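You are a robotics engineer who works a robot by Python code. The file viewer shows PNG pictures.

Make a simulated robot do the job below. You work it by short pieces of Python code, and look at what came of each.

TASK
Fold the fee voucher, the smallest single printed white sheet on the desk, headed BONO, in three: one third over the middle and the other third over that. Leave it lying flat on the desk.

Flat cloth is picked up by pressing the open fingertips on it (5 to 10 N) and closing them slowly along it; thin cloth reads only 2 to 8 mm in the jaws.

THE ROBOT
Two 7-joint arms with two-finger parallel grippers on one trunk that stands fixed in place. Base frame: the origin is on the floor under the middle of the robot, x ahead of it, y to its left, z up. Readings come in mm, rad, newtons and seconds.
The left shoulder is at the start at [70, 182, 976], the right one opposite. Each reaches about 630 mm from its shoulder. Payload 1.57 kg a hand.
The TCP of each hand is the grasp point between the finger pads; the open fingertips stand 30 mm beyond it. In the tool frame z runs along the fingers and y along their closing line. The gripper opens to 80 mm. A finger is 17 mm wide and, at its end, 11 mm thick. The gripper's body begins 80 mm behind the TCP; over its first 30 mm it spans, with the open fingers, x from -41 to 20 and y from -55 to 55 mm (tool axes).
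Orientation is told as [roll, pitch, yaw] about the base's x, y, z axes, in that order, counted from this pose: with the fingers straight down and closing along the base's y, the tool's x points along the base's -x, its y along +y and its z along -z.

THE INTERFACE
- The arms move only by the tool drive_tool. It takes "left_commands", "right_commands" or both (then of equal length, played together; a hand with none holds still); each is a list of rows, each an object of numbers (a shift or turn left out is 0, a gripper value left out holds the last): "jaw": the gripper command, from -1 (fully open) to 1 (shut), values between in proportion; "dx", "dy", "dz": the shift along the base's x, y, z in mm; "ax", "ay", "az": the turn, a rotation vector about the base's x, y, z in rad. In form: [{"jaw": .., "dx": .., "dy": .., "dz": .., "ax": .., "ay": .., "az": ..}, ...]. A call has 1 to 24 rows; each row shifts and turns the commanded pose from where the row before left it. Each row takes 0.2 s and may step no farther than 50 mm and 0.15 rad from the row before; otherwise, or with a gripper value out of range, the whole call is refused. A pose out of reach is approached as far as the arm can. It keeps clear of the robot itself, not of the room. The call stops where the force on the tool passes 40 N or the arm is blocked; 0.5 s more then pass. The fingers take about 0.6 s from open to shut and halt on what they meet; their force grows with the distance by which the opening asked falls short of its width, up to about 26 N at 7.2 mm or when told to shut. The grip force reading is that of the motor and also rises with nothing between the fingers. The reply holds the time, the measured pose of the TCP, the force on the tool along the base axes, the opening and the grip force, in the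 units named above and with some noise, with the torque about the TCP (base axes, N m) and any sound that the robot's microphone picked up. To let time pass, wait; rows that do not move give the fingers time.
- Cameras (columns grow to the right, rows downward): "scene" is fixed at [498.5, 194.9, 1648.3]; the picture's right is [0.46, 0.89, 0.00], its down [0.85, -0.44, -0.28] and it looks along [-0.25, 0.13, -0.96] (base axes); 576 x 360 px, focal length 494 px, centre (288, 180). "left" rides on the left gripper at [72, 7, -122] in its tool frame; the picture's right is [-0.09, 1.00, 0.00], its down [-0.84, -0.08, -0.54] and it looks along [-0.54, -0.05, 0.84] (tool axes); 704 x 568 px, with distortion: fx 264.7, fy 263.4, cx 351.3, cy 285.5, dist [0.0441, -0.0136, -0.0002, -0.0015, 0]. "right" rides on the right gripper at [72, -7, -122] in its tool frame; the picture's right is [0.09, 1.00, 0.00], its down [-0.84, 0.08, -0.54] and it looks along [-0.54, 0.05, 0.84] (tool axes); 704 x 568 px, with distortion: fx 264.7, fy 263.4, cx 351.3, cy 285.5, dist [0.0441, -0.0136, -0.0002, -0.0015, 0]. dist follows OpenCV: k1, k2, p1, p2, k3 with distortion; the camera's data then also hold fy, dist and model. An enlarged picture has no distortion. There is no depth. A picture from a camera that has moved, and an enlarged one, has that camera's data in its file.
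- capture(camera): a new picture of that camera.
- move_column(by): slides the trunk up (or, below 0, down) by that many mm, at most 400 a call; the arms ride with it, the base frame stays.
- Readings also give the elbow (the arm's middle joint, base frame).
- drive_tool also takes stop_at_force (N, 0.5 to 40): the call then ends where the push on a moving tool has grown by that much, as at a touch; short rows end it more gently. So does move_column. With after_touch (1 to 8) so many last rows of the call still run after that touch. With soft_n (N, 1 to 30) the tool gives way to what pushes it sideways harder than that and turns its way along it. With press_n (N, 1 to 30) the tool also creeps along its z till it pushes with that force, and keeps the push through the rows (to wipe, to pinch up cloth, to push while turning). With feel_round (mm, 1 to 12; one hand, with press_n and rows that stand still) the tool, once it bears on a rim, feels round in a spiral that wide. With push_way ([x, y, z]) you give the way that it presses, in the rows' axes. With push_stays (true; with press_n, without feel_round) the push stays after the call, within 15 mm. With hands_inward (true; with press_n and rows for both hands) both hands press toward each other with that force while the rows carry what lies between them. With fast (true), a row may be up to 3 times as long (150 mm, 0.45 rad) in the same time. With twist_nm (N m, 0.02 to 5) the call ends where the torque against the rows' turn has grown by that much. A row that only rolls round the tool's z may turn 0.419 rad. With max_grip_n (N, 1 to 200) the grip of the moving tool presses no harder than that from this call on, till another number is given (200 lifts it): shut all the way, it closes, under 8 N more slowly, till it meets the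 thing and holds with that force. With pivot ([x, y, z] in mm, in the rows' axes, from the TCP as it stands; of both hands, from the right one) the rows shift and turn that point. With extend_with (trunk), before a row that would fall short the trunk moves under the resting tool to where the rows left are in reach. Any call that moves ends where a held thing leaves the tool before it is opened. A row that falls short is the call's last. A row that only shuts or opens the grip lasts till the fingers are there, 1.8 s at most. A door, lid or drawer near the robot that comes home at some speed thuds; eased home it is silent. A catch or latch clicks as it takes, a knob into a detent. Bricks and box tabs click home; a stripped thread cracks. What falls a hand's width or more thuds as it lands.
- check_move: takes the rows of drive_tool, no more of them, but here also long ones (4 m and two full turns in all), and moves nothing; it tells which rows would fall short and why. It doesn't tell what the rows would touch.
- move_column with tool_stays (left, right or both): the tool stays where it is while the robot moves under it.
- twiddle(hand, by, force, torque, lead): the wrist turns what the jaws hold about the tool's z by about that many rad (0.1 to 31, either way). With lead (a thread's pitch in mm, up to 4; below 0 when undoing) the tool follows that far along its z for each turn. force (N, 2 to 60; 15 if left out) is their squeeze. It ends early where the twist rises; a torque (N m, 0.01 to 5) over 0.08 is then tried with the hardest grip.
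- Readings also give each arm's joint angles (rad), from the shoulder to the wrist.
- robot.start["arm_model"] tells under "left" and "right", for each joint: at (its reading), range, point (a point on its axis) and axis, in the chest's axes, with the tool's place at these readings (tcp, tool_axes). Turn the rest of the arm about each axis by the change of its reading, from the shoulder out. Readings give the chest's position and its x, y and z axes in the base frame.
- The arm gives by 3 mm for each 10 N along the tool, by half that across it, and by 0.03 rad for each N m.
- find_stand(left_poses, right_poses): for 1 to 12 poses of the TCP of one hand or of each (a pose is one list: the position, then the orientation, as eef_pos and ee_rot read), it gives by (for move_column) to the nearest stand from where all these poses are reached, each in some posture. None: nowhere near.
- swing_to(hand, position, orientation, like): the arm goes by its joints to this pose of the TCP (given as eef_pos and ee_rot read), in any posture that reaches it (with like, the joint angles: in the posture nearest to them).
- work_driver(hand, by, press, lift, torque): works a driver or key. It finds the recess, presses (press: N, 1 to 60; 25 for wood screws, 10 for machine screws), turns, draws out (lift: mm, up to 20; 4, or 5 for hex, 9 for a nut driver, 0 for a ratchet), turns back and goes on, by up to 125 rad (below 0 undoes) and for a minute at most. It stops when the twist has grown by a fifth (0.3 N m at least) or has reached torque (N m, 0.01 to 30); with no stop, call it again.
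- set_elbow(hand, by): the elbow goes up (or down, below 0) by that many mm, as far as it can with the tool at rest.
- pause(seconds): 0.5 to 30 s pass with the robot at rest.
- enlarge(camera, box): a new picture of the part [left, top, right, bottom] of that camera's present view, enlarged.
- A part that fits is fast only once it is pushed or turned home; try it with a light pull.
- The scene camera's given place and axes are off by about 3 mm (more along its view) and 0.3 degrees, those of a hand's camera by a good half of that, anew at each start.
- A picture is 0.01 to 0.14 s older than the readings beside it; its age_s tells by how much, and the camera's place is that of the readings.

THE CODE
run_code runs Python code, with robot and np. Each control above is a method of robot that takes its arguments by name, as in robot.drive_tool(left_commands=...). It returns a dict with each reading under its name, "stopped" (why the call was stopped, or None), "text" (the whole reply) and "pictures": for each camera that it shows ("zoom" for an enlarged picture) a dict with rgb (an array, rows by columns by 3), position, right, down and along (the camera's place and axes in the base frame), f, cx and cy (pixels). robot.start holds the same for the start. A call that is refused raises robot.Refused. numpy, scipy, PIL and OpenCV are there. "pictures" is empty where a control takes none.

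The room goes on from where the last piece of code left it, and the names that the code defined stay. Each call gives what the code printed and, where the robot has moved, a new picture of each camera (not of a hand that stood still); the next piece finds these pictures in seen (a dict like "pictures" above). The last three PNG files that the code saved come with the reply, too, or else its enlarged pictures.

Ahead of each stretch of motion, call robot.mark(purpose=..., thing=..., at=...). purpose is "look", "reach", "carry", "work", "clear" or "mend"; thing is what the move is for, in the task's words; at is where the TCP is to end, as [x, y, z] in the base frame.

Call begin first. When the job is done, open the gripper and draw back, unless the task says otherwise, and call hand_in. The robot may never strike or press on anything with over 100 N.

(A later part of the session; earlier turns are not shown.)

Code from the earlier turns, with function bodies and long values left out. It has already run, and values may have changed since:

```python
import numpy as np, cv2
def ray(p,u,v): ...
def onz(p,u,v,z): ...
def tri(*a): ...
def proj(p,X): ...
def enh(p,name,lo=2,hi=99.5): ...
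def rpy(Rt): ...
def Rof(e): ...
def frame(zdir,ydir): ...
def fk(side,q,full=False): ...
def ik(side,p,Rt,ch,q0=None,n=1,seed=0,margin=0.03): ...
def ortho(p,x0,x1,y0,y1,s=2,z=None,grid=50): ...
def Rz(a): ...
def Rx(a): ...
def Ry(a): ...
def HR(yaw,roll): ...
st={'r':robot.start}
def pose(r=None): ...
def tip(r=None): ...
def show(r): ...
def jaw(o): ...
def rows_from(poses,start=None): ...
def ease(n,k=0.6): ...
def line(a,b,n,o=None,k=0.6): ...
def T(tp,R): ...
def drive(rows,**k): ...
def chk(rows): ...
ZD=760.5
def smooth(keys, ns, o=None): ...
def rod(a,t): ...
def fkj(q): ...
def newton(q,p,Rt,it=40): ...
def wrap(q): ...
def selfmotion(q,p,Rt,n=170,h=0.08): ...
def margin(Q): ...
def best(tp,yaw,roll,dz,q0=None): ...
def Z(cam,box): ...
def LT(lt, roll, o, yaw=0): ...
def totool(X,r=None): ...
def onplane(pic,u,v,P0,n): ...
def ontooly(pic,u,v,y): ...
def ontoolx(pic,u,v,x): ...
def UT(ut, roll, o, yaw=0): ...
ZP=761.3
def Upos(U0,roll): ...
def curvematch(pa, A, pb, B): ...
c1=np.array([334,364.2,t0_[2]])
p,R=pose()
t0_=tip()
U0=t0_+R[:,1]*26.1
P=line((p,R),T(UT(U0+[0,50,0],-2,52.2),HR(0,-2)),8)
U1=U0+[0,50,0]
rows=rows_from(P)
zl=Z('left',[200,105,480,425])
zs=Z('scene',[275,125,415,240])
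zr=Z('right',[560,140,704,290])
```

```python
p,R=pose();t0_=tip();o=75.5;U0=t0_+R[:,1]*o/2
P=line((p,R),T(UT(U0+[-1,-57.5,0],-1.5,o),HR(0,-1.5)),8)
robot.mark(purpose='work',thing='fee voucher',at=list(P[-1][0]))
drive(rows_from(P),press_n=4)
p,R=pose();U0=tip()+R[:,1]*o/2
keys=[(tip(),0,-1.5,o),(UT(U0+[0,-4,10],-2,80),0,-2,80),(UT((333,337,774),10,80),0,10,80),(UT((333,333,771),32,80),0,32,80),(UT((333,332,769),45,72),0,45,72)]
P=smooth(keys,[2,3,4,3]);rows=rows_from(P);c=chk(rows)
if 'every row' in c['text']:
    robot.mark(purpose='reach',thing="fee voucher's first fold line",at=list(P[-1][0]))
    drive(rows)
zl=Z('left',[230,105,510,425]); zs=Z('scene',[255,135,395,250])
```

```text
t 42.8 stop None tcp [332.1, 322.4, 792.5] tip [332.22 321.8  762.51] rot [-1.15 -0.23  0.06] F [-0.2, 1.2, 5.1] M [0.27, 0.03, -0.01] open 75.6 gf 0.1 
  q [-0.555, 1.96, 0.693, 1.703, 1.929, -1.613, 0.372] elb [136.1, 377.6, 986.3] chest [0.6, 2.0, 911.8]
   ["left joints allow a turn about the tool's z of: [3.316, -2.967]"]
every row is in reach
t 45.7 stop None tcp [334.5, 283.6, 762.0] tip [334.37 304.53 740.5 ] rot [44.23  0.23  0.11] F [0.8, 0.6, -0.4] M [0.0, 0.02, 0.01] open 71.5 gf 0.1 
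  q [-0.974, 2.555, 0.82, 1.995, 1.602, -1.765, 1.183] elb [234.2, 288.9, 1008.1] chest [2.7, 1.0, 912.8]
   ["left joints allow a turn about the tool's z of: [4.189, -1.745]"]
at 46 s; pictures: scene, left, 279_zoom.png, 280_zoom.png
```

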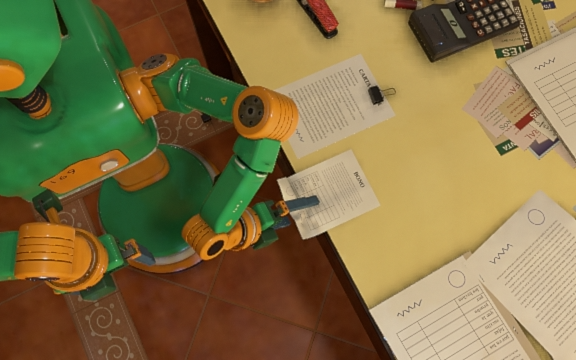

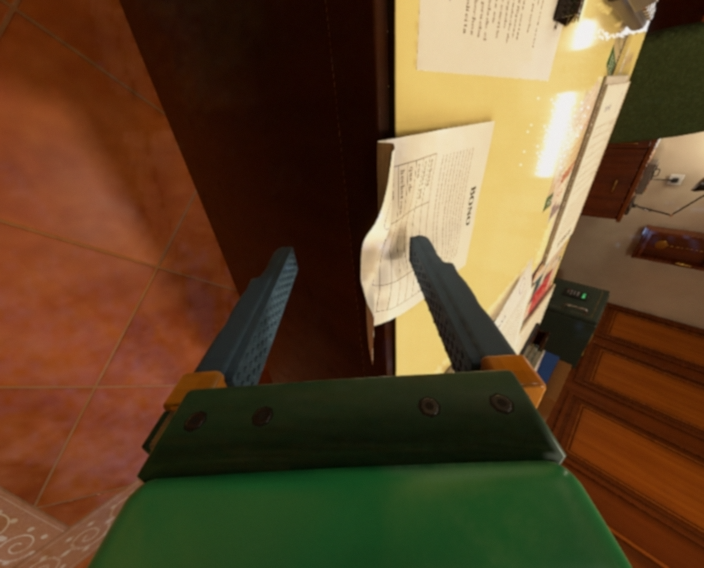

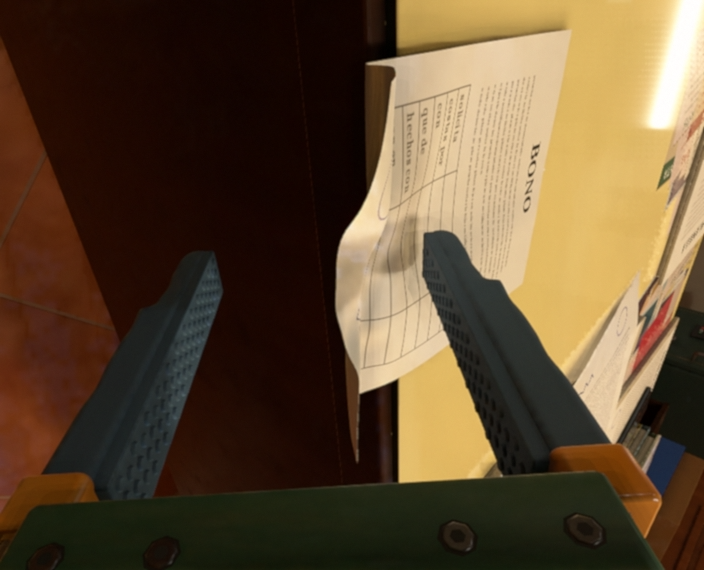

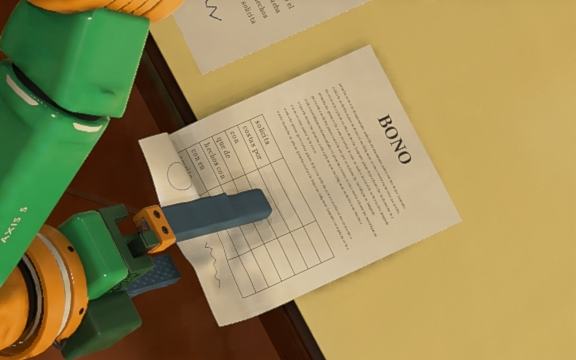

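```python
print('BL',tri((zl,394,68),(zs,138,139)))
print('BR',tri((zl,358,462),(zs,220,326)))
print('Lcrease',tri((zl,366,62),(zs,169,133)))
print('TL',tri((zl,571,29),(zs,370,44)),onz(zs,370,44,ZP),'TR',onz(zs,462,220,ZP),tri((zl,524,282),(zs,462,220)))
print('t4',tri((zl,470,85),(zs,263,114)),'t2',tri((zl,365,368),(zs,244,298)))
print('c2s32',tri((zl,357,317),(zs,227,258)))
p,R=pose();print('U',tip()+R[:,1]*st['r']['left_opening']/2)
z2=Z('left',[345,125,465,245]);z3=Z('left',[340,220,480,370]);z5=Z('scene',[270,165,360,245])
```

```text
BL (array([271.71, 288.42, 787.83]), [np.float64(1.1092565784796973), np.float64(1.1092565784796848)])
BR (array([388.2 , 280.5 , 778.11]), [np.float64(1.1435220252993983), np.float64(1.1435220252994167)])
Lcrease (array([271.47, 308.8 , 763.56]), [np.float64(2.4496779815588545), np.float64(2.449677981558856)])
TL (array([275.5 , 444.54, 759.86]), [np.float64(1.91368971480058), np.float64(1.9136897148004934)]) [273.93 444.62 761.3 ] TR [394.67 439.13 761.3 ] (array([395.51, 438.9 , 759.07]), [np.float64(1.357863048496489), np.float64(1.3578630484962235)])
t4 (array([285.42, 365.08, 760.65]), [np.float64(2.0116148777399814), np.float64(2.011614877739956)]) t2 (array([375.89, 304.89, 758.33]), [np.float64(1.5414273800081528), np.float64(1.5414273800081781)])
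c2s32 (array([351.64, 305.38, 757.46]), [np.float64(0.7567557406441272), np.float64(0.7567557406441425)])
U [334.42 330.14 765.44]
at 46 s; pictures: 282_zoom.png, 283_zoom.png, 284_zoom.png
```

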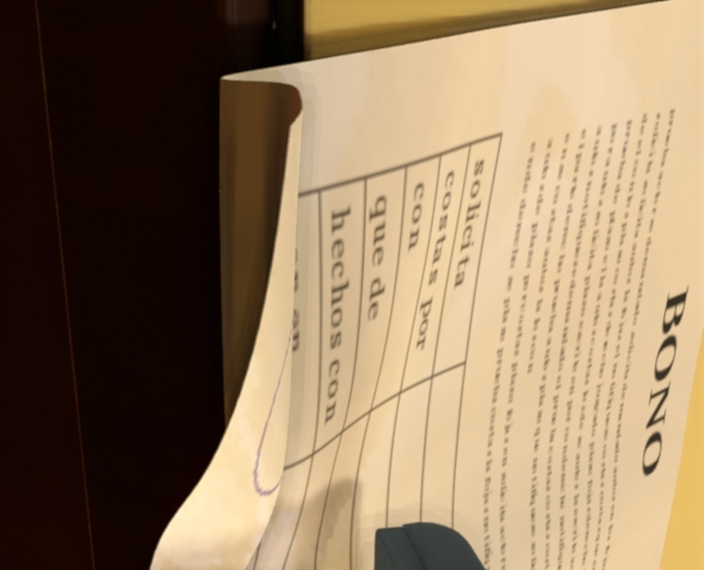

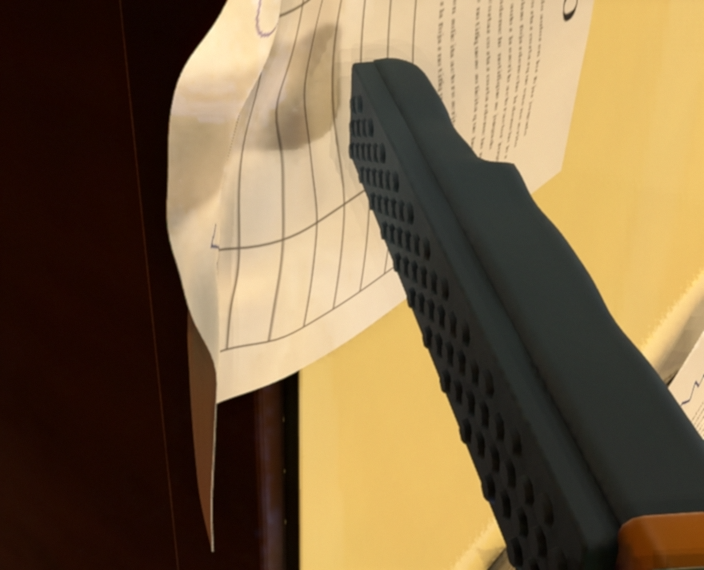

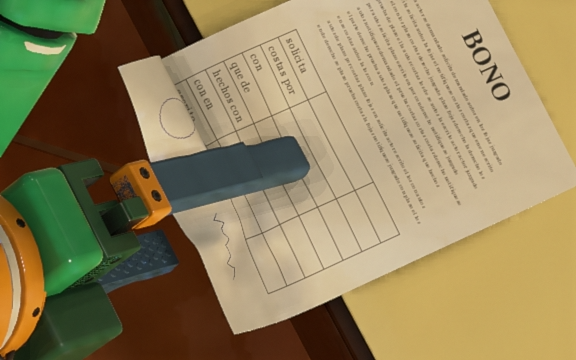

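```python
robot.mark(purpose='mend',thing="fee voucher's stray crease",at=[334,305,758])
r=drive([dict(dy=1.5,dz=-1.5)]+[dict(dz=-1.5)]*5,stop_at_force=2.5)
p,R=pose();o=71.5;U0=tip()+R[:,1]*o/2;print(U0)
e=st['r']['left_ee_rot'];r0=np.degrees(e[0])
P=[]
for t in ease(5):
    rr=r0+(25-r0)*t
    P.append(T(UT(U0+np.array([1,21.5,0])*t,rr,o,2.6*t),HR(2.6*t,rr)))
drive([dict(dz=0)]+rows_from(P),press_n=4)
zl=Z('left',[230,105,510,425]); zs=Z('scene',[255,135,395,250])
```

```text
t 47.4 stop stopped in row 6 (left hand): the force on the tool changed by as much as was asked; the commanded pose now lies on the row's line, as far along as the tool got tcp [334.0, 286.1, 758.0] tip [333.87 307.03 736.5 ] rot [44.23  0.23  0.11] F [-0.3, -0.4, 2.6] M [0.09, 0.0, 0.0] open 72.1 gf 0.3 
  q [-0.986, 2.557, 0.808, 1.993, 1.59, -1.749, 1.19] elb [235.4, 288.2, 1005.8] chest [2.5, 0.7, 912.6]
   ["left joints allow a turn about the tool's z of: [4.189, -1.745]", "stopped in row 6 (left hand): the force on the tool changed by as much as was asked; the commanded pose now lies on the row's line, as far along as the tool got"]
[333.92 332.64 761.44]
t 48.9 stop None tcp [335.9, 310.5, 772.5] tip [335.43 323.35 745.4 ] rot [25.38 -0.11  2.35] F [1.3, -1.5, 5.0] M [0.24, 0.03, 0.0] open 72.1 gf 0.3 
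  q [-0.81, 2.21, 0.826, 1.939, 1.648, -1.674, 0.86] elb [183.9, 346.8, 1000.2] chest [2.0, 1.3, 912.4]
   ["left joints allow a turn about the tool's z of: [3.84, -2.094]"]
at 49 s; pictures: scene, left, 287_zoom.png, 288_zoom.png
```

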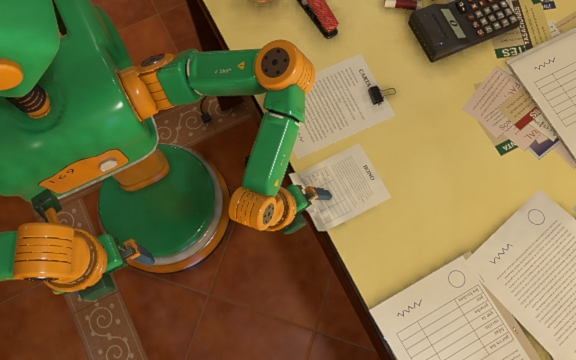

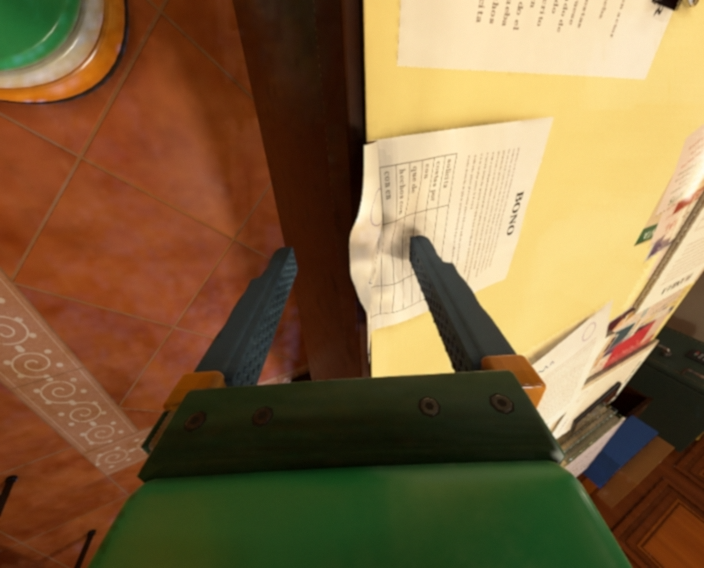

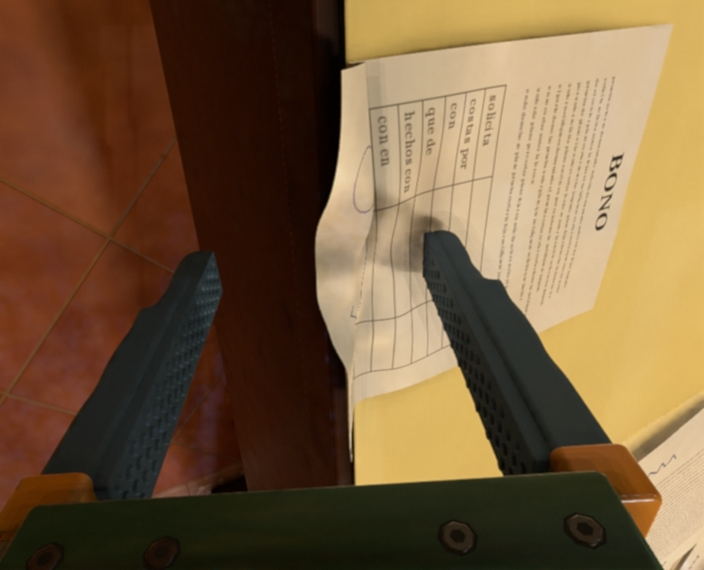

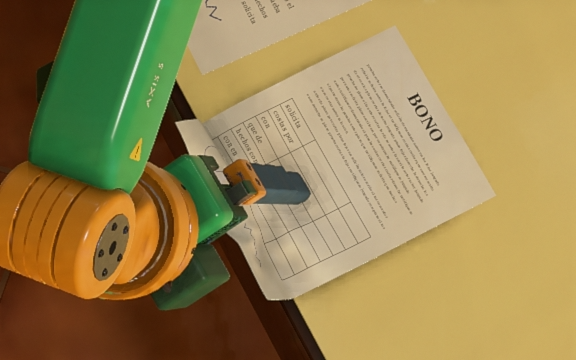

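```python
print('TL',onz(zs,396,27,ZP),'TR',onz(zs,495,195,ZP),tri((zl,672,24),(zs,396,27)),tri((zl,593,309),(zs,495,195)))
print('Lcrease',tri((zl,365,60),(zs,197,120)),'BL',tri((zl,342,69),(zs,175,122)))
print('t4',tri((zl,506,85),(zs,291,99)),'t2',tri((zl,357,377),(zs,281,279)))
print('edge',onz(zl,345,40,ZD),onz(zl,355,430,ZD),onz(zs,297,303,ZD),onz(zs,177,82,ZD))
```

```text
TL [271.54 464.12 761.3 ] TR [390.42 464.12 761.3 ] (array([271.03, 465.55, 755.6 ]), [np.float64(0.9929458840161057), np.float64(0.9929458840162317)]) (array([390.64, 464.52, 758.02]), [np.float64(0.8556641251099502), np.float64(0.8556641251098577)])
Lcrease (array([272.67, 326.4 , 773.73]), [np.float64(0.5509812914032012), np.float64(0.5509812914032612)]) BL (array([272.58, 311.68, 790.52]), [np.float64(0.7896994563839205), np.float64(0.7896994563840635)])
t4 (array([283.69, 384.76, 760.75]), [np.float64(0.9561431974782608), np.float64(0.9561431974783487)]) t2 (array([377.29, 327.81, 763.49]), [np.float64(0.5257936544886674), np.float64(0.5257936544886548)])
edge [269.06 327.7  760.5 ] [407.15 328.74 760.5 ] [393.74 329.33 760.5 ] [241.82 329.11 760.5 ]
at 49 s; pictures: none, as the robot has not moved
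```

```python
def touch(n=8,step=1.5,f=2.5): 
    r=drive([dict(dz=-step)]*n,stop_at_force=f); return r
def quant(rows,o0):
    # drop jaw steps under 3 mm (they would go by way of a wider opening)
    last=o0
    for rw in rows:
        if 'jaw' in rw:
            o=(1-rw['jaw'])*40
            if abs(o-last)<3.3 and not (o<0.01 and last>0.01): rw.pop('jaw')
            else: last=o
    return rows
def overbend(x,maxroll,oo=24):
    p,R=pose();o0=st['r']['left_opening'];U0=tip()+R[:,1]*o0/2
    P=[T(UT(U0,-3,o0),HR(0,-3))+(None,)]
    for r_,o in [(-3,8),(-3,13),(-2,18),(2,oo),(maxroll*0.45,oo),(maxroll*0.8,oo),(maxroll,oo),(maxroll,oo),(maxroll*0.5,oo)]:
        P.append(T(UT(U0,r_,o),HR(0,r_))+(o,))
    return drive(quant(rows_from(P),o0),press_n=6)
keys=[(tip(),2.35,25.4,72),(UT((333,356,782),14,72),1,14,72),((322,335,806),0,0,55),((305,346,802),0,-3,14),((300,343,785),0,-3,3),((300,341,766),0,-3,3)]
P=smooth(keys,[2,3,2,2,2]);rows=quant(rows_from(P),72)
robot.mark(purpose='mend',thing="fee voucher's stray crease",at=[300,342,792])
drive(rows)
touch()
```

```text
t 51.7 stop None tcp [299.7, 342.5, 793.6] tip [299.58 340.82 763.65] rot [-3.21  0.23  0.  ] F [-0.8, 0.3, 0.4] M [0.01, 0.01, 0.0] open 3.4 gf 0.1 
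  q [-0.557, 1.726, 0.86, 1.777, 1.82, -1.817, 0.347] elb [107.4, 395.8, 948.0] chest [1.7, 3.0, 912.6]
   ["left joints allow a turn about the tool's z of: [3.316, -2.618]"]
t 52.9 stop stopped in row 4 (left hand): the force on the tool changed by as much as was asked; the commanded pose now lies on the row's line, as far along as the tool got tcp [300.0, 343.5, 791.0] tip [299.88 341.82 761.05] rot [-3.21  0.23  0.  ] F [0.3, -0.5, 0.7] M [0.01, -0.06, 0.01] open 3.4 gf 0.0 
  q [-0.559, 1.719, 0.857, 1.78, 1.815, -1.812, 0.346] elb [111.0, 391.9, 945.3] chest [1.6, 2.8, 912.6]
   ["left joints allow a turn about the tool's z of: [3.316, -2.618]", "stopped in row 4 (left hand): the force on the tool changed by as much as was asked; the commanded pose now lies on the row's line, as far along as the tool got"]
at 53 s; pictures: scene, left
```

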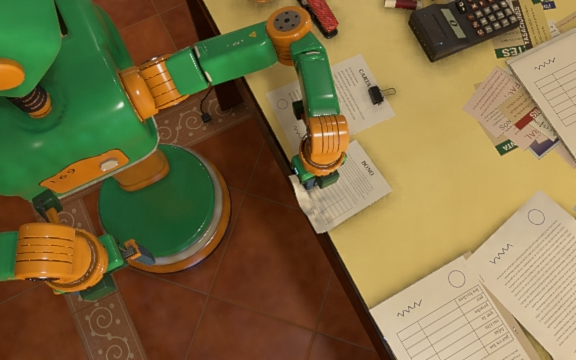

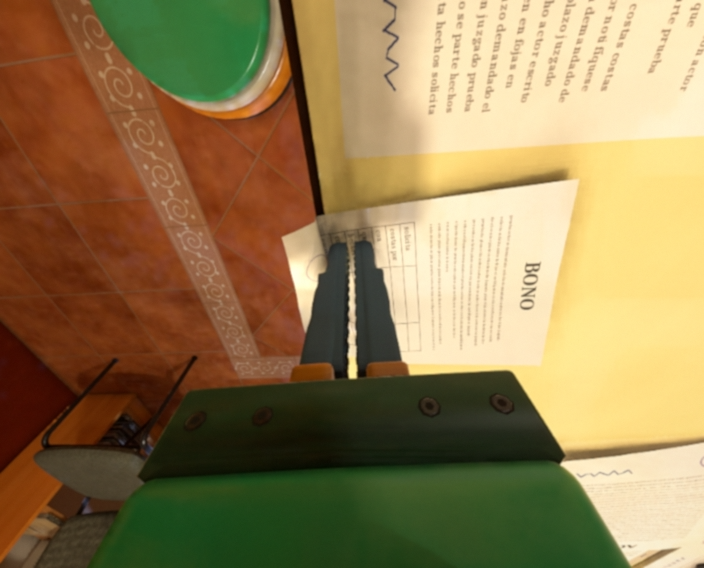

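```python
zl=Z('left',[260,170,460,370]); zs=Z('scene',[255,135,395,250])
Lp=seen['left'];print(onz(Lp,578,179,ZP),onz(Lp,541,365,ZP))
```

```text
[267.98 460.81 761.3 ] [409.14 481.89 761.3 ]
at 53 s; pictures: 293_zoom.png, 294_zoom.png
```

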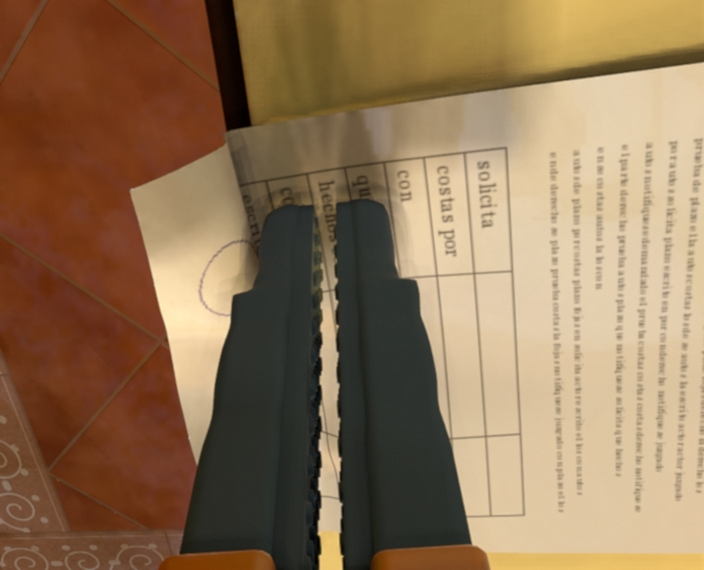

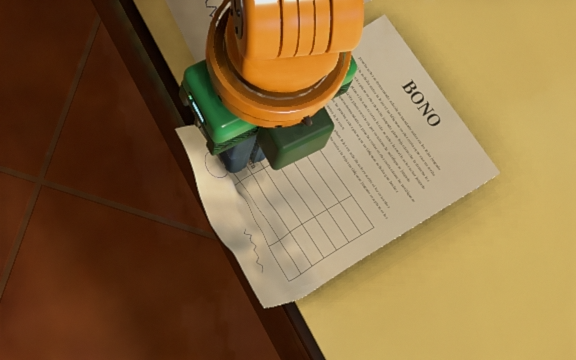

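```python
print('TL',tri((Lp,578,179),(zs,385,14)),'TR',tri((Lp,541,365),(zs,499,174)))
print('Lcrease',tri((zl,228,131),(zs,196,124)),'BL',tri((zl,130,189),(zs,176,129)))
print('t1',onz(zl,240,185,ZP+1),'t4',onz(zl,507,147,ZP+1),'t3',tri((zl,525,515),(zs,375,227)))
print('edge',onz(zl,247,122,ZD),onz(zl,228,0,ZD))
```

```text
TL (array([264.85, 457.73, 769.38]), [np.float64(2.4088220155028326), np.float64(2.408822015502786)]) TR (array([383.75, 465.15, 782.78]), [np.float64(0.7979846670690454), np.float64(0.7979846670691252)])
Lcrease (array([273.62, 325.33, 771.86]), [np.float64(0.05553711499084149), np.float64(0.05553711499087435)]) BL (array([276.33, 310.69, 791.64]), [np.float64(0.051683225000655426), np.float64(0.05168322500071194)])
t1 [288.48 323.83 762.3 ] t4 [283.99 379.94 762.3 ] t3 (array([377.09, 387.22, 775.25]), [np.float64(1.0936729895199897), np.float64(1.0936729895199737)])
edge [275.57 327.02 760.5 ] [252.02 326.87 760.5 ]
at 53 s; pictures: none, as the robot has not moved
```

```python
def overbend(maxroll,oo=24,shift=(0,0),yaw0=0,yaw=0):
    p,R=pose();o0=st['r']['left_opening'];U0=tip()+R[:,1]*o0/2
    U1=U0+np.r_[shift,0]
    P=[T(UT(U0,-3,o0,yaw0),HR(yaw0,-3))+(None,),T(UT((U0+U1)/2,-3,o0,(yaw+yaw0)/2),HR((yaw+yaw0)/2,-3))+(None,),T(UT(U1,-3,o0,yaw),HR(yaw,-3))+(None,)]
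    for r_,o in [(-3,9),(-3,15),(-2,21),(2,oo),(maxroll*0.45,oo),(maxroll*0.8,oo),(maxroll,oo),(maxroll,oo)]:
        P.append(T(UT(U1,r_,o,yaw),HR(yaw,r_))+(o,))
    return drive(quant(rows_from(P),o0),press_n=6)
robot.mark(purpose='mend',thing="fee voucher's stray crease",at=[301,324,785])
overbend(21,oo=27,shift=(1,2.5),yaw=-3.7)
zl=Z('left',[240,150,460,370]); zs=Z('scene',[255,135,395,250])
p,R=pose();print(tip()+R[:,1]*st['r']['left_opening']/2,tip()-R[:,1]*st['r']['left_opening']/2)
```

```text
t 56.0 stop None tcp [300.3, 320.5, 782.5] tip [300.9  331.22 754.49] rot [20.97  0.17 -3.67] F [0.4, -3.5, 0.8] M [-0.09, -0.01, 0.05] open 27.0 gf 2.3 
  q [-0.609, 1.97, 0.785, 2.133, 1.648, -1.759, 0.73] elb [140.4, 374.0, 984.8] chest [1.8, -0.1, 913.1]
   ["left joints allow a turn about the tool's z of: [3.665, -2.269]"]
[301.72 343.8  759.32] [300.08 318.64 749.66]
at 56 s; pictures: scene, left, 296_zoom.png, 297_zoom.png
```

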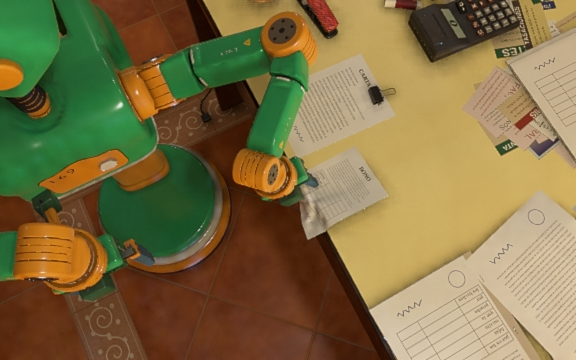

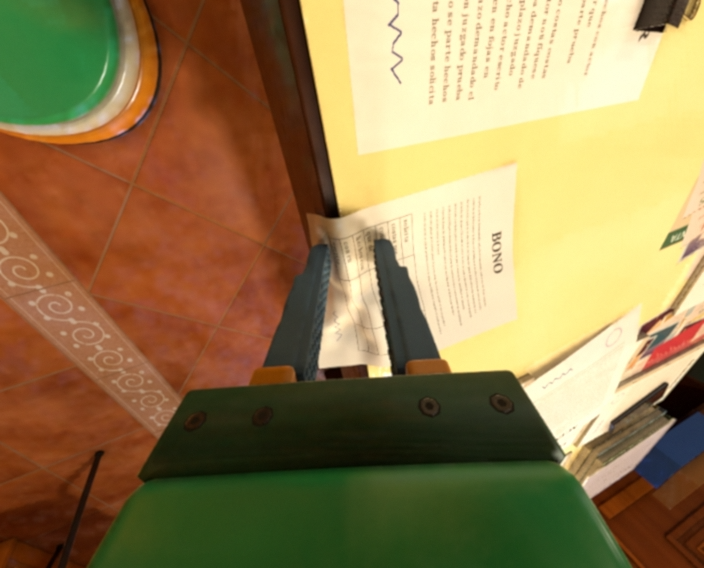

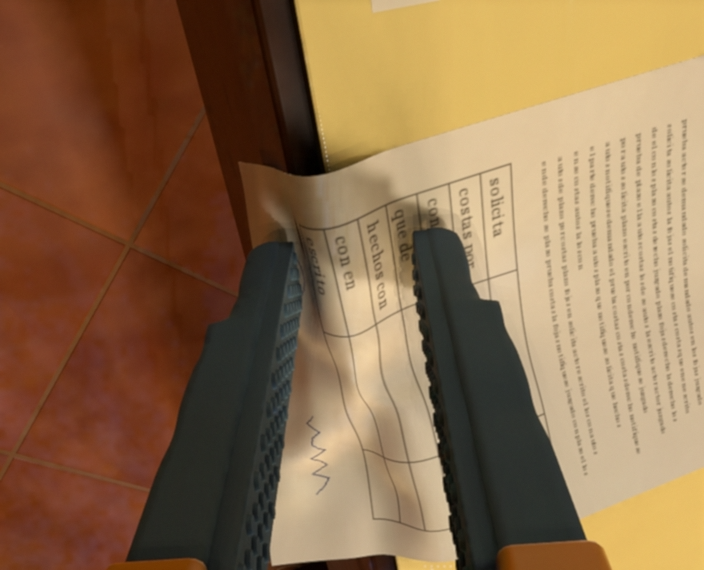

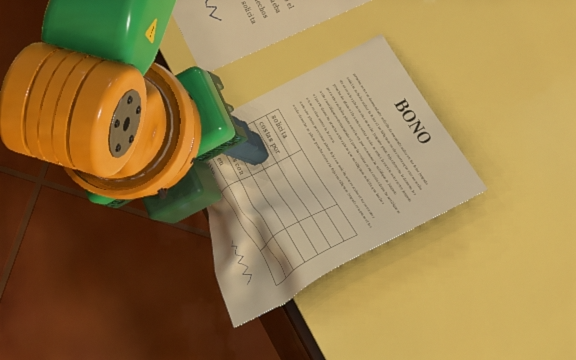

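```python
keys=[(tip(),-3.7,21,27),((301,333,770),-3,10,27),((318,345,797),0,0,27),((350,348,797),0,-3,3)]
P=smooth(keys,[2,2,3]);rows=quant(rows_from(P),27)
robot.mark(purpose='mend',thing="fee voucher's stray crease",at=list(P[-1][0]))
drive(rows)
zl=Z('left',[220,70,460,330]); zs=Z('scene',[255,135,395,250]); zr=Z('right',[560,140,704,290])
```

```text
t 58.4 stop None tcp [350.8, 349.4, 828.2] tip [350.89 347.75 798.25] rot [-3.15 -0.17  0.11] F [0.8, -0.7, -0.1] M [0.01, -0.01, 0.0] open 3.0 gf 0.0 
  q [-0.649, 2.032, 0.84, 1.382, 1.958, -1.749, 0.171] elb [151.1, 369.2, 991.7] chest [1.0, 2.0, 913.5]
   ["left joints allow a turn about the tool's z of: [3.142, -3.142]"]
at 58 s; pictures: scene, left, 300_zoom.png, 301_zoom.png, 302_zoom.png
```

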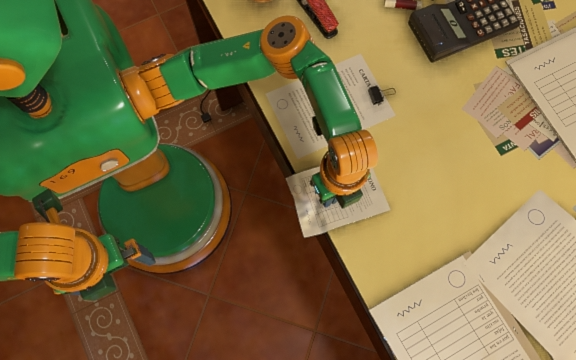

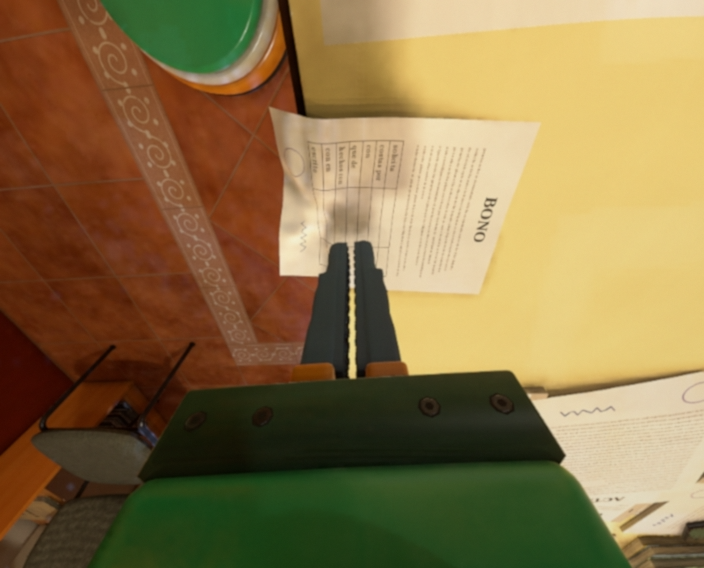

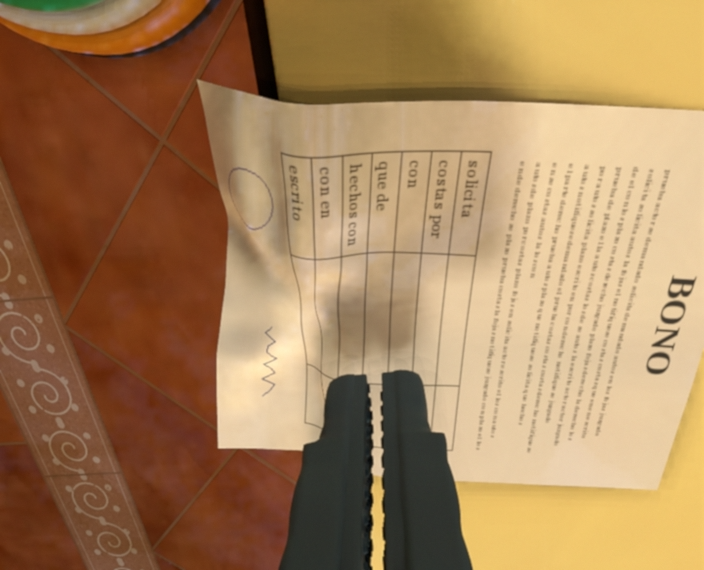

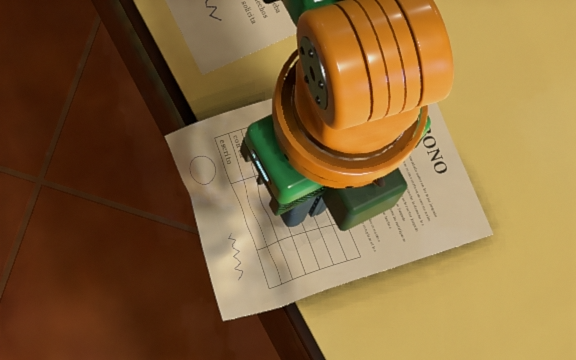

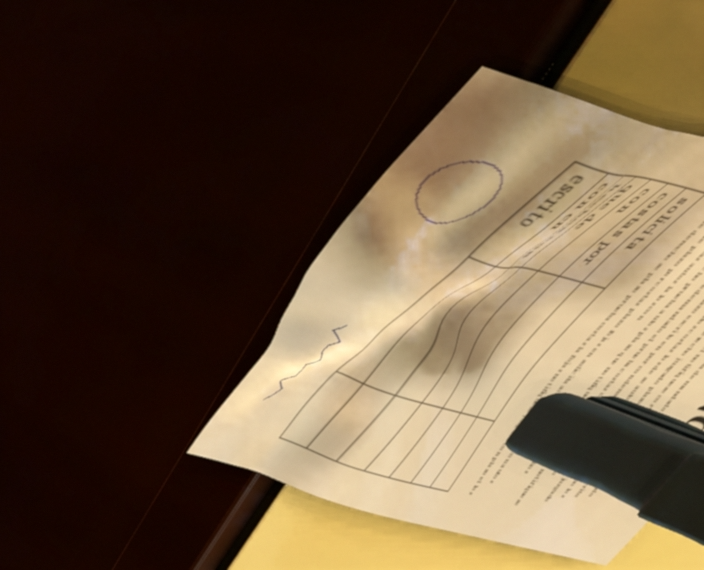

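```python
Lp=seen['left']
for n,a,b,c in [('BL',(197,79),(164,136),(482,66)),('BR',(218,448),(223,321),(187,453)),('t1',(281,152),(215,138),(575,162)),('c1s32',(291,258),(231,183),(469,257)),('c2s32',(307,363),(257,248),(337,372)),('t2',(305,423),(269,288),(279,437)),('t3',None,(361,256),(447,491)),('c1s90',(475,256),None,(603,288)),('c2s90',(459,386),None,(491,420)),('TR',(657,489),(493,235),(605,565))]:
    L=([(zl,*a)] if a else [])+([(zs,*b)] if b else [])+([(zr,*c)] if c else [])
    print(n,tri(*L))
print('TL',onz(Lp,541,122,ZP))
print('left line');curvematch(zl,[(311,156),(343,154),(372,152),(402,151),(432,151),(462,151)],zr,[(575,162),(610,172),(634,178),(648,180),(665,183),(687,188),(704,192)])
print('c1 line');curvematch(zl,[(314,258),(340,253),(367,252),(394,252),(421,253),(448,254)],zr,[(469,257),(498,267),(515,267),(540,270),(570,278),(603,288)])
```

```text
BL (array([269.8 , 305.33, 763.41]), [np.float64(2.8709634669264643), np.float64(0.9987484580100701), np.float64(2.440265052049289)])
BR (array([383.74, 285.07, 767.49]), [np.float64(0.9433865574382408), np.float64(0.8293686516008111), np.float64(1.3873788614876021)])
t1 (array([288.37, 328.72, 780.02]), [np.float64(2.335730677181414), np.float64(1.3442733192763878), np.float64(2.281738981815954)])
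c1s32 (array([315.68, 325.38, 774.1 ]), [np.float64(2.5053624288363956), np.float64(1.255774729689595), np.float64(2.3991810626438586)])
c2s32 (array([354.6 , 322.44, 762.08]), [np.float64(1.461490155517964), np.float64(1.3089923217450237), np.float64(1.3932984282487784)])
t2 (array([378.18, 317.89, 761.51]), [np.float64(1.3734471038884848), np.float64(1.1286874727571317), np.float64(1.588494915174006)])
t3 (array([387.17, 374.27, 769.26]), [np.float64(0.4036448695058703), np.float64(0.4036448695059037)])
c1s90 (array([321.58, 378.11, 766.72]), [np.float64(1.8308452013244196), np.float64(1.8308452013244711)])
c2s90 (array([363.26, 372.65, 768.75]), [np.float64(1.3179930995269333), np.float64(1.3179930995270897)])
TR (array([410.6 , 446.77, 768.88]), [np.float64(2.5809175327219736), np.float64(2.00416910918189), np.float64(1.740924599149233)])
TL [294.67 460.96 761.3 ]
left line
(311, 156) [288.88 338.8  802.16] 1.38
(343, 154) [289.49 345.44 797.07] 1.4
(372, 152) [290.06 351.82 792.17] 1.39
(402, 151) [290.8  358.8  786.84] 1.5
(432, 151) [291.69 366.2  781.18] 1.73
(462, 151) [292.64 374.09 775.15] 1.97
c1 line
(314, 258) [312.8  335.66 799.44] 0.05
(340, 253) [313.73 341.35 792.36] 0.01
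(367, 252) [314.83 348.06 788.85] 0.0
(394, 252) [316.18 354.96 784.39] 0.22
(421, 253) [317.83 362.2  778.84] 0.68
(448, 254) [319.58 369.91 772.94] 1.17
at 58 s; pictures: none, as the robot has not moved
```

```python
keys=[(tip(),0,-3,3),(UT((342,348,792),3,55,-4),-4,3,55),(UT((338,343,782),18,76,-7),-7,18,76),(UT((337.5,341,772),34,76,-7),-7,34,76)]
P=smooth(keys,[3,2,4]);rows=quant(rows_from(P),3);c=chk(rows)
if 'every row' in c['text']:
    robot.mark(purpose='reach',thing="fee voucher's first fold line",at=list(P[-1][0]-[0,0,10]))
    drive(rows)
zl=Z('left',[250,105,510,385]); zs=Z('scene',[255,135,395,250])
p,R=pose();print('U',tip()+R[:,1]*st['r']['left_opening']/2)
```

```text
every row is in reach
t 60.5 stop None tcp [329.8, 294.4, 775.3] tip [331.95 311.23 750.56] rot [34.43 -0.11 -7.1 ] F [0.6, -0.1, -0.5] M [-0.02, -0.01, 0.02] open 75.8 gf 0.1 
  q [-0.763, 2.36, 0.754, 2.114, 1.606, -1.644, 0.958] elb [195.6, 324.5, 1019.3] chest [2.3, 0.6, 912.0]
   ["left joints allow a turn about the tool's z of: [3.84, -2.094]"]
U [335.77 342.25 771.99]
at 61 s; pictures: scene, left, 306_zoom.png, 307_zoom.png
```

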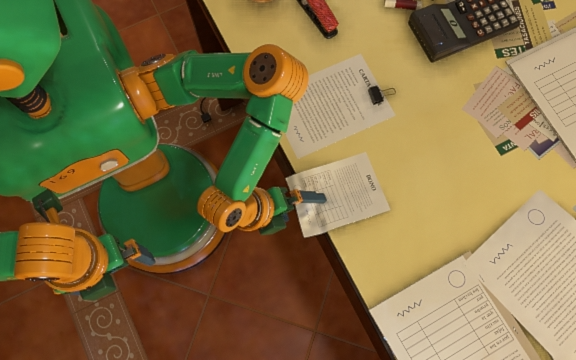

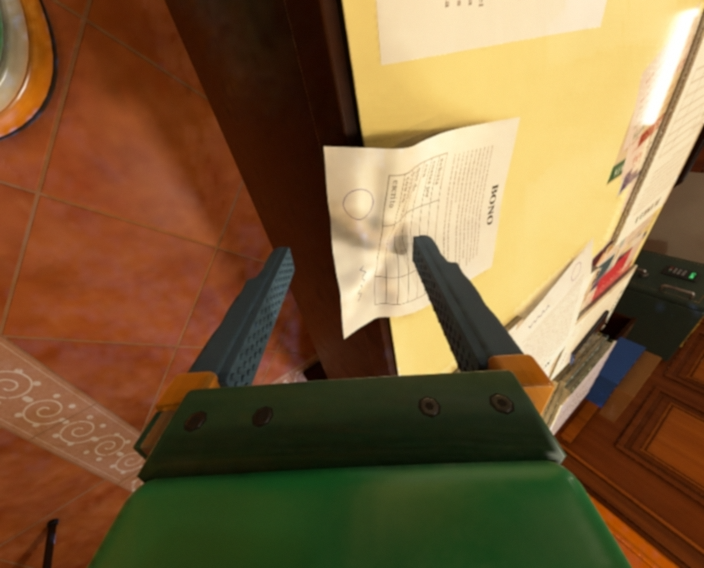

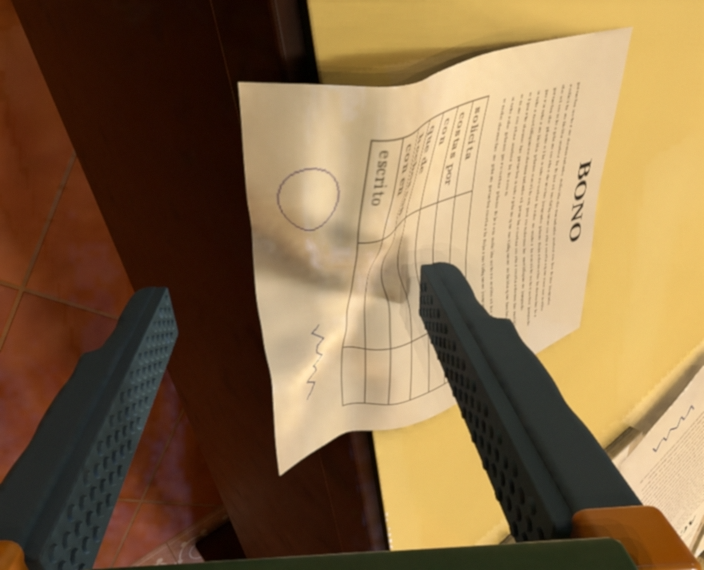

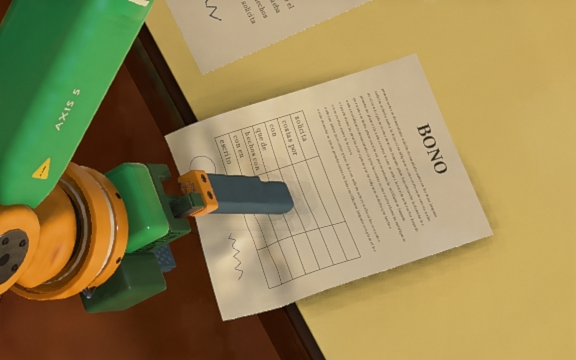

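```python
r=drive([dict(dx=1,dy=-1,dz=-5)]+[dict(dz=-1.5)]*8,stop_at_force=3)
p,R=pose();print('U',tip()+R[:,1]*st['r']['left_opening']/2)
zl=Z('left',[340,170,480,310]); zs=Z('scene',[255,135,395,250])
```

```text
t 62.6 stop stopped in row 8 (left hand): the force on the tool changed by as much as was asked; the commanded pose now lies on the row's line, as far along as the tool got tcp [330.5, 293.3, 764.9] tip [332.64 310.08 740.12] rot [34.32 -0.11 -7.1 ] F [-0.8, 0.9, 0.6] M [0.06, 0.01, -0.02] open 75.9 gf 0.6 
  q [-0.796, 2.37, 0.74, 2.114, 1.583, -1.614, 0.981] elb [202.8, 322.4, 1016.4] chest [2.1, 0.5, 912.0]
   ["left joints allow a turn about the tool's z of: [3.84, -1.92]", "stopped in row 8 (left hand): the force on the tool changed by as much as was asked; the commanded pose now lies on the row's line, as far along as the tool got"]
U [336.48 341.19 761.52]
at 63 s; pictures: scene, left, 310_zoom.png, 311_zoom.png
```

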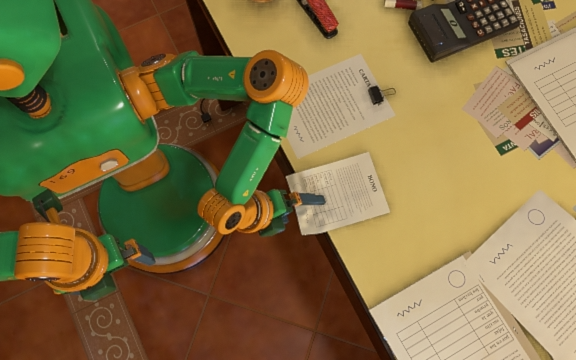

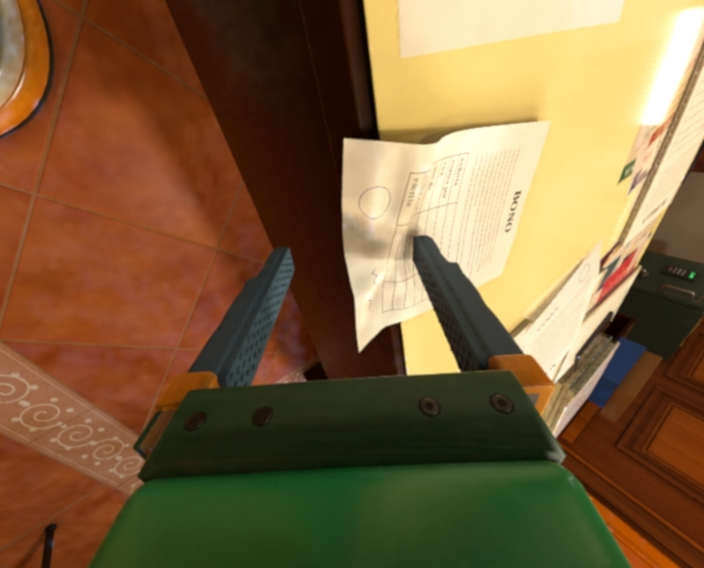

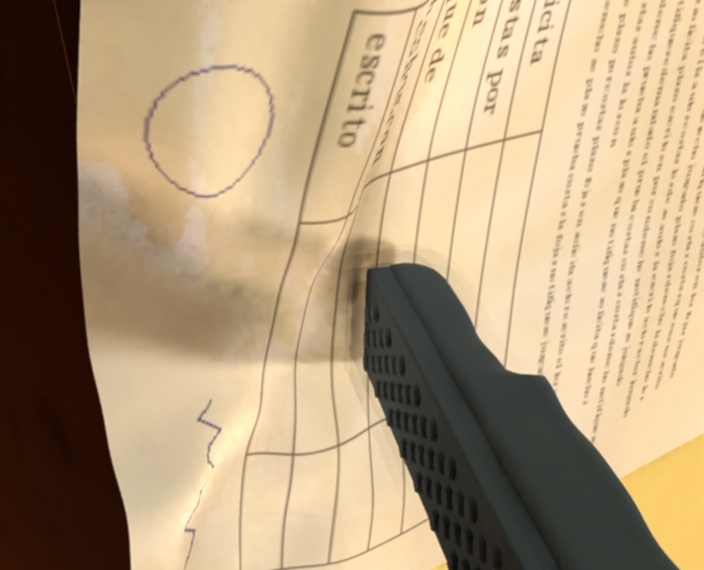

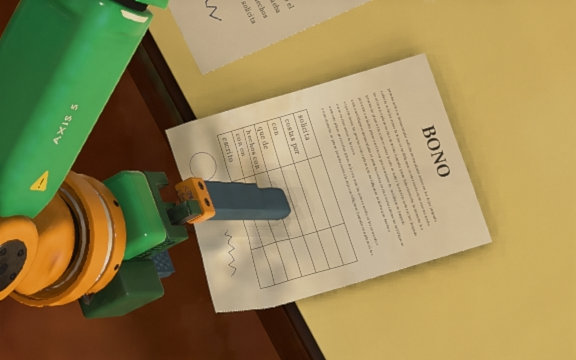

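```python
a,b=onz(zs,425,54,765),onz(zs,492,242,767);py=np.degrees(np.arctan2(b[1]-a[1],b[0]-a[0]));print(a,b,py)
p,R=pose();o=75.9;U0=tip()+R[:,1]*o/2
y0=-7.1;y1=y0-py;U1=np.array([335,333.0,U0[2]])
P=[T(UT(U0,34.3,o,y0),HR(y0,34.3))+(None,)]
for t,oo in zip(ease(5),(None,None,None,70,64)):
    yy=y0+(y1-y0)*t;rr=34.3+(45-34.3)*t
    P.append(T(UT(U0+(U1-U0)*t,rr,oo or o,yy),HR(yy,rr))+(oo,))
for oo in (58,52,46,40,34,28):
    P.append(T(UT(U1,45,oo,y1),HR(y1,45))+(oo,))
rows=rows_from(P);c=chk(rows)
if 'every row' in c['text']:
    robot.mark(purpose='work',thing="fee voucher's first third",at=list(P[-1][0]))
    drive(rows,press_n=5)
    p,R=pose();print('U',tip()+R[:,1]*st['r']['left_opening']/2)
    zl=Z('left',[250,105,510,385]); zs=Z('scene',[255,135,395,250])
```

```text
[295.67 470.03 765.  ] [414.74 446.46 767.  ] -11.195426741756249
every row is in reach
t 65.7 stop None tcp [338.5, 301.3, 773.1] tip [337.01 322.6  752.03] rot [45.38  0.06  3.95] F [0.9, -1.5, 6.0] M [0.18, -0.03, 0.0] open 25.8 gf 1.9 
  q [-0.948, 2.536, 0.787, 1.915, 1.611, -1.782, 1.129] elb [231.1, 290.5, 1009.8] chest [1.4, 0.2, 913.0]
   ["left joints allow a turn about the tool's z of: [4.014, -1.745]"]
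U [336.39 331.64 761.21]
at 66 s; pictures: scene, left, 315_zoom.png, 316_zoom.png
```

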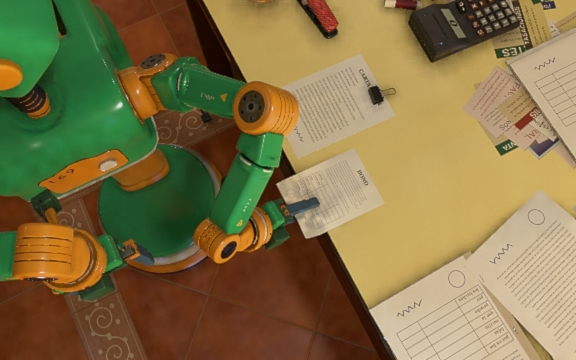

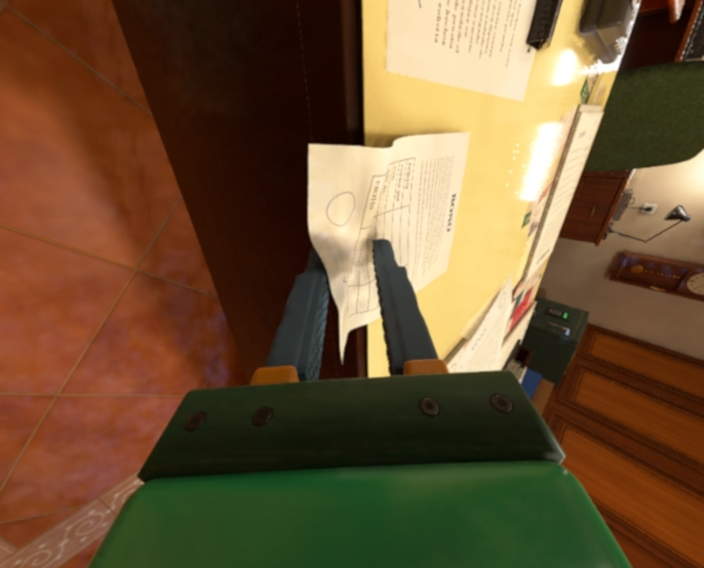

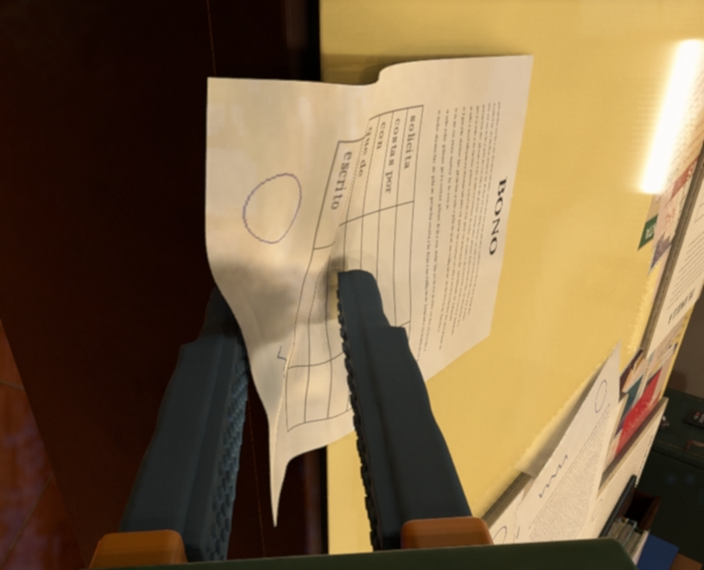

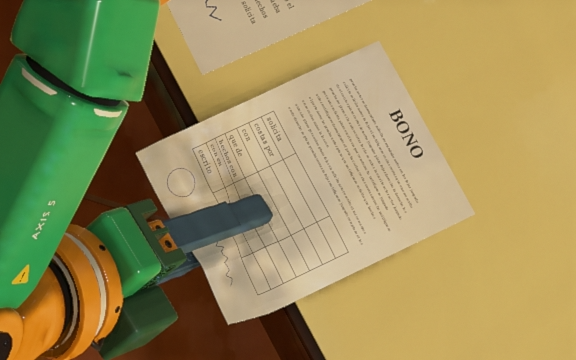

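```python
p,R=pose();o=25.8;U1=tip()+R[:,1]*o/2+[0,0.5,0];y1=3.95
P=[T(UT(U1,45,oo-2,y1),HR(y1,45))+(oo,) for oo in (24,20,16,12.5)]
robot.mark(purpose='work',thing="fee voucher's first third",at=list(P[-1][0]))
drive(rows_from(P),press_n=5)
p,R=pose();print('U',tip()+R[:,1]*st['r']['left_opening']/2)
zl=Z('left',[250,105,510,385]); zs=Z('scene',[255,135,395,250])
```

```text
t 67.2 stop None tcp [337.6, 303.6, 778.2] tip [335.94 324.46 756.71] rot [44.23  0.52  4.01] F [-1.2, -9.4, -0.8] M [-0.21, 0.06, -0.01] open 14.0 gf 5.5 
  q [-0.92, 2.505, 0.784, 1.918, 1.616, -1.782, 1.091] elb [227.9, 299.3, 1009.4] chest [2.5, -0.3, 914.0]
   ["left joints allow a turn about the tool's z of: [4.014, -1.92]"]
U [335.64 329.47 761.59]
at 67 s; pictures: scene, left, 319_zoom.png, 320_zoom.png
```

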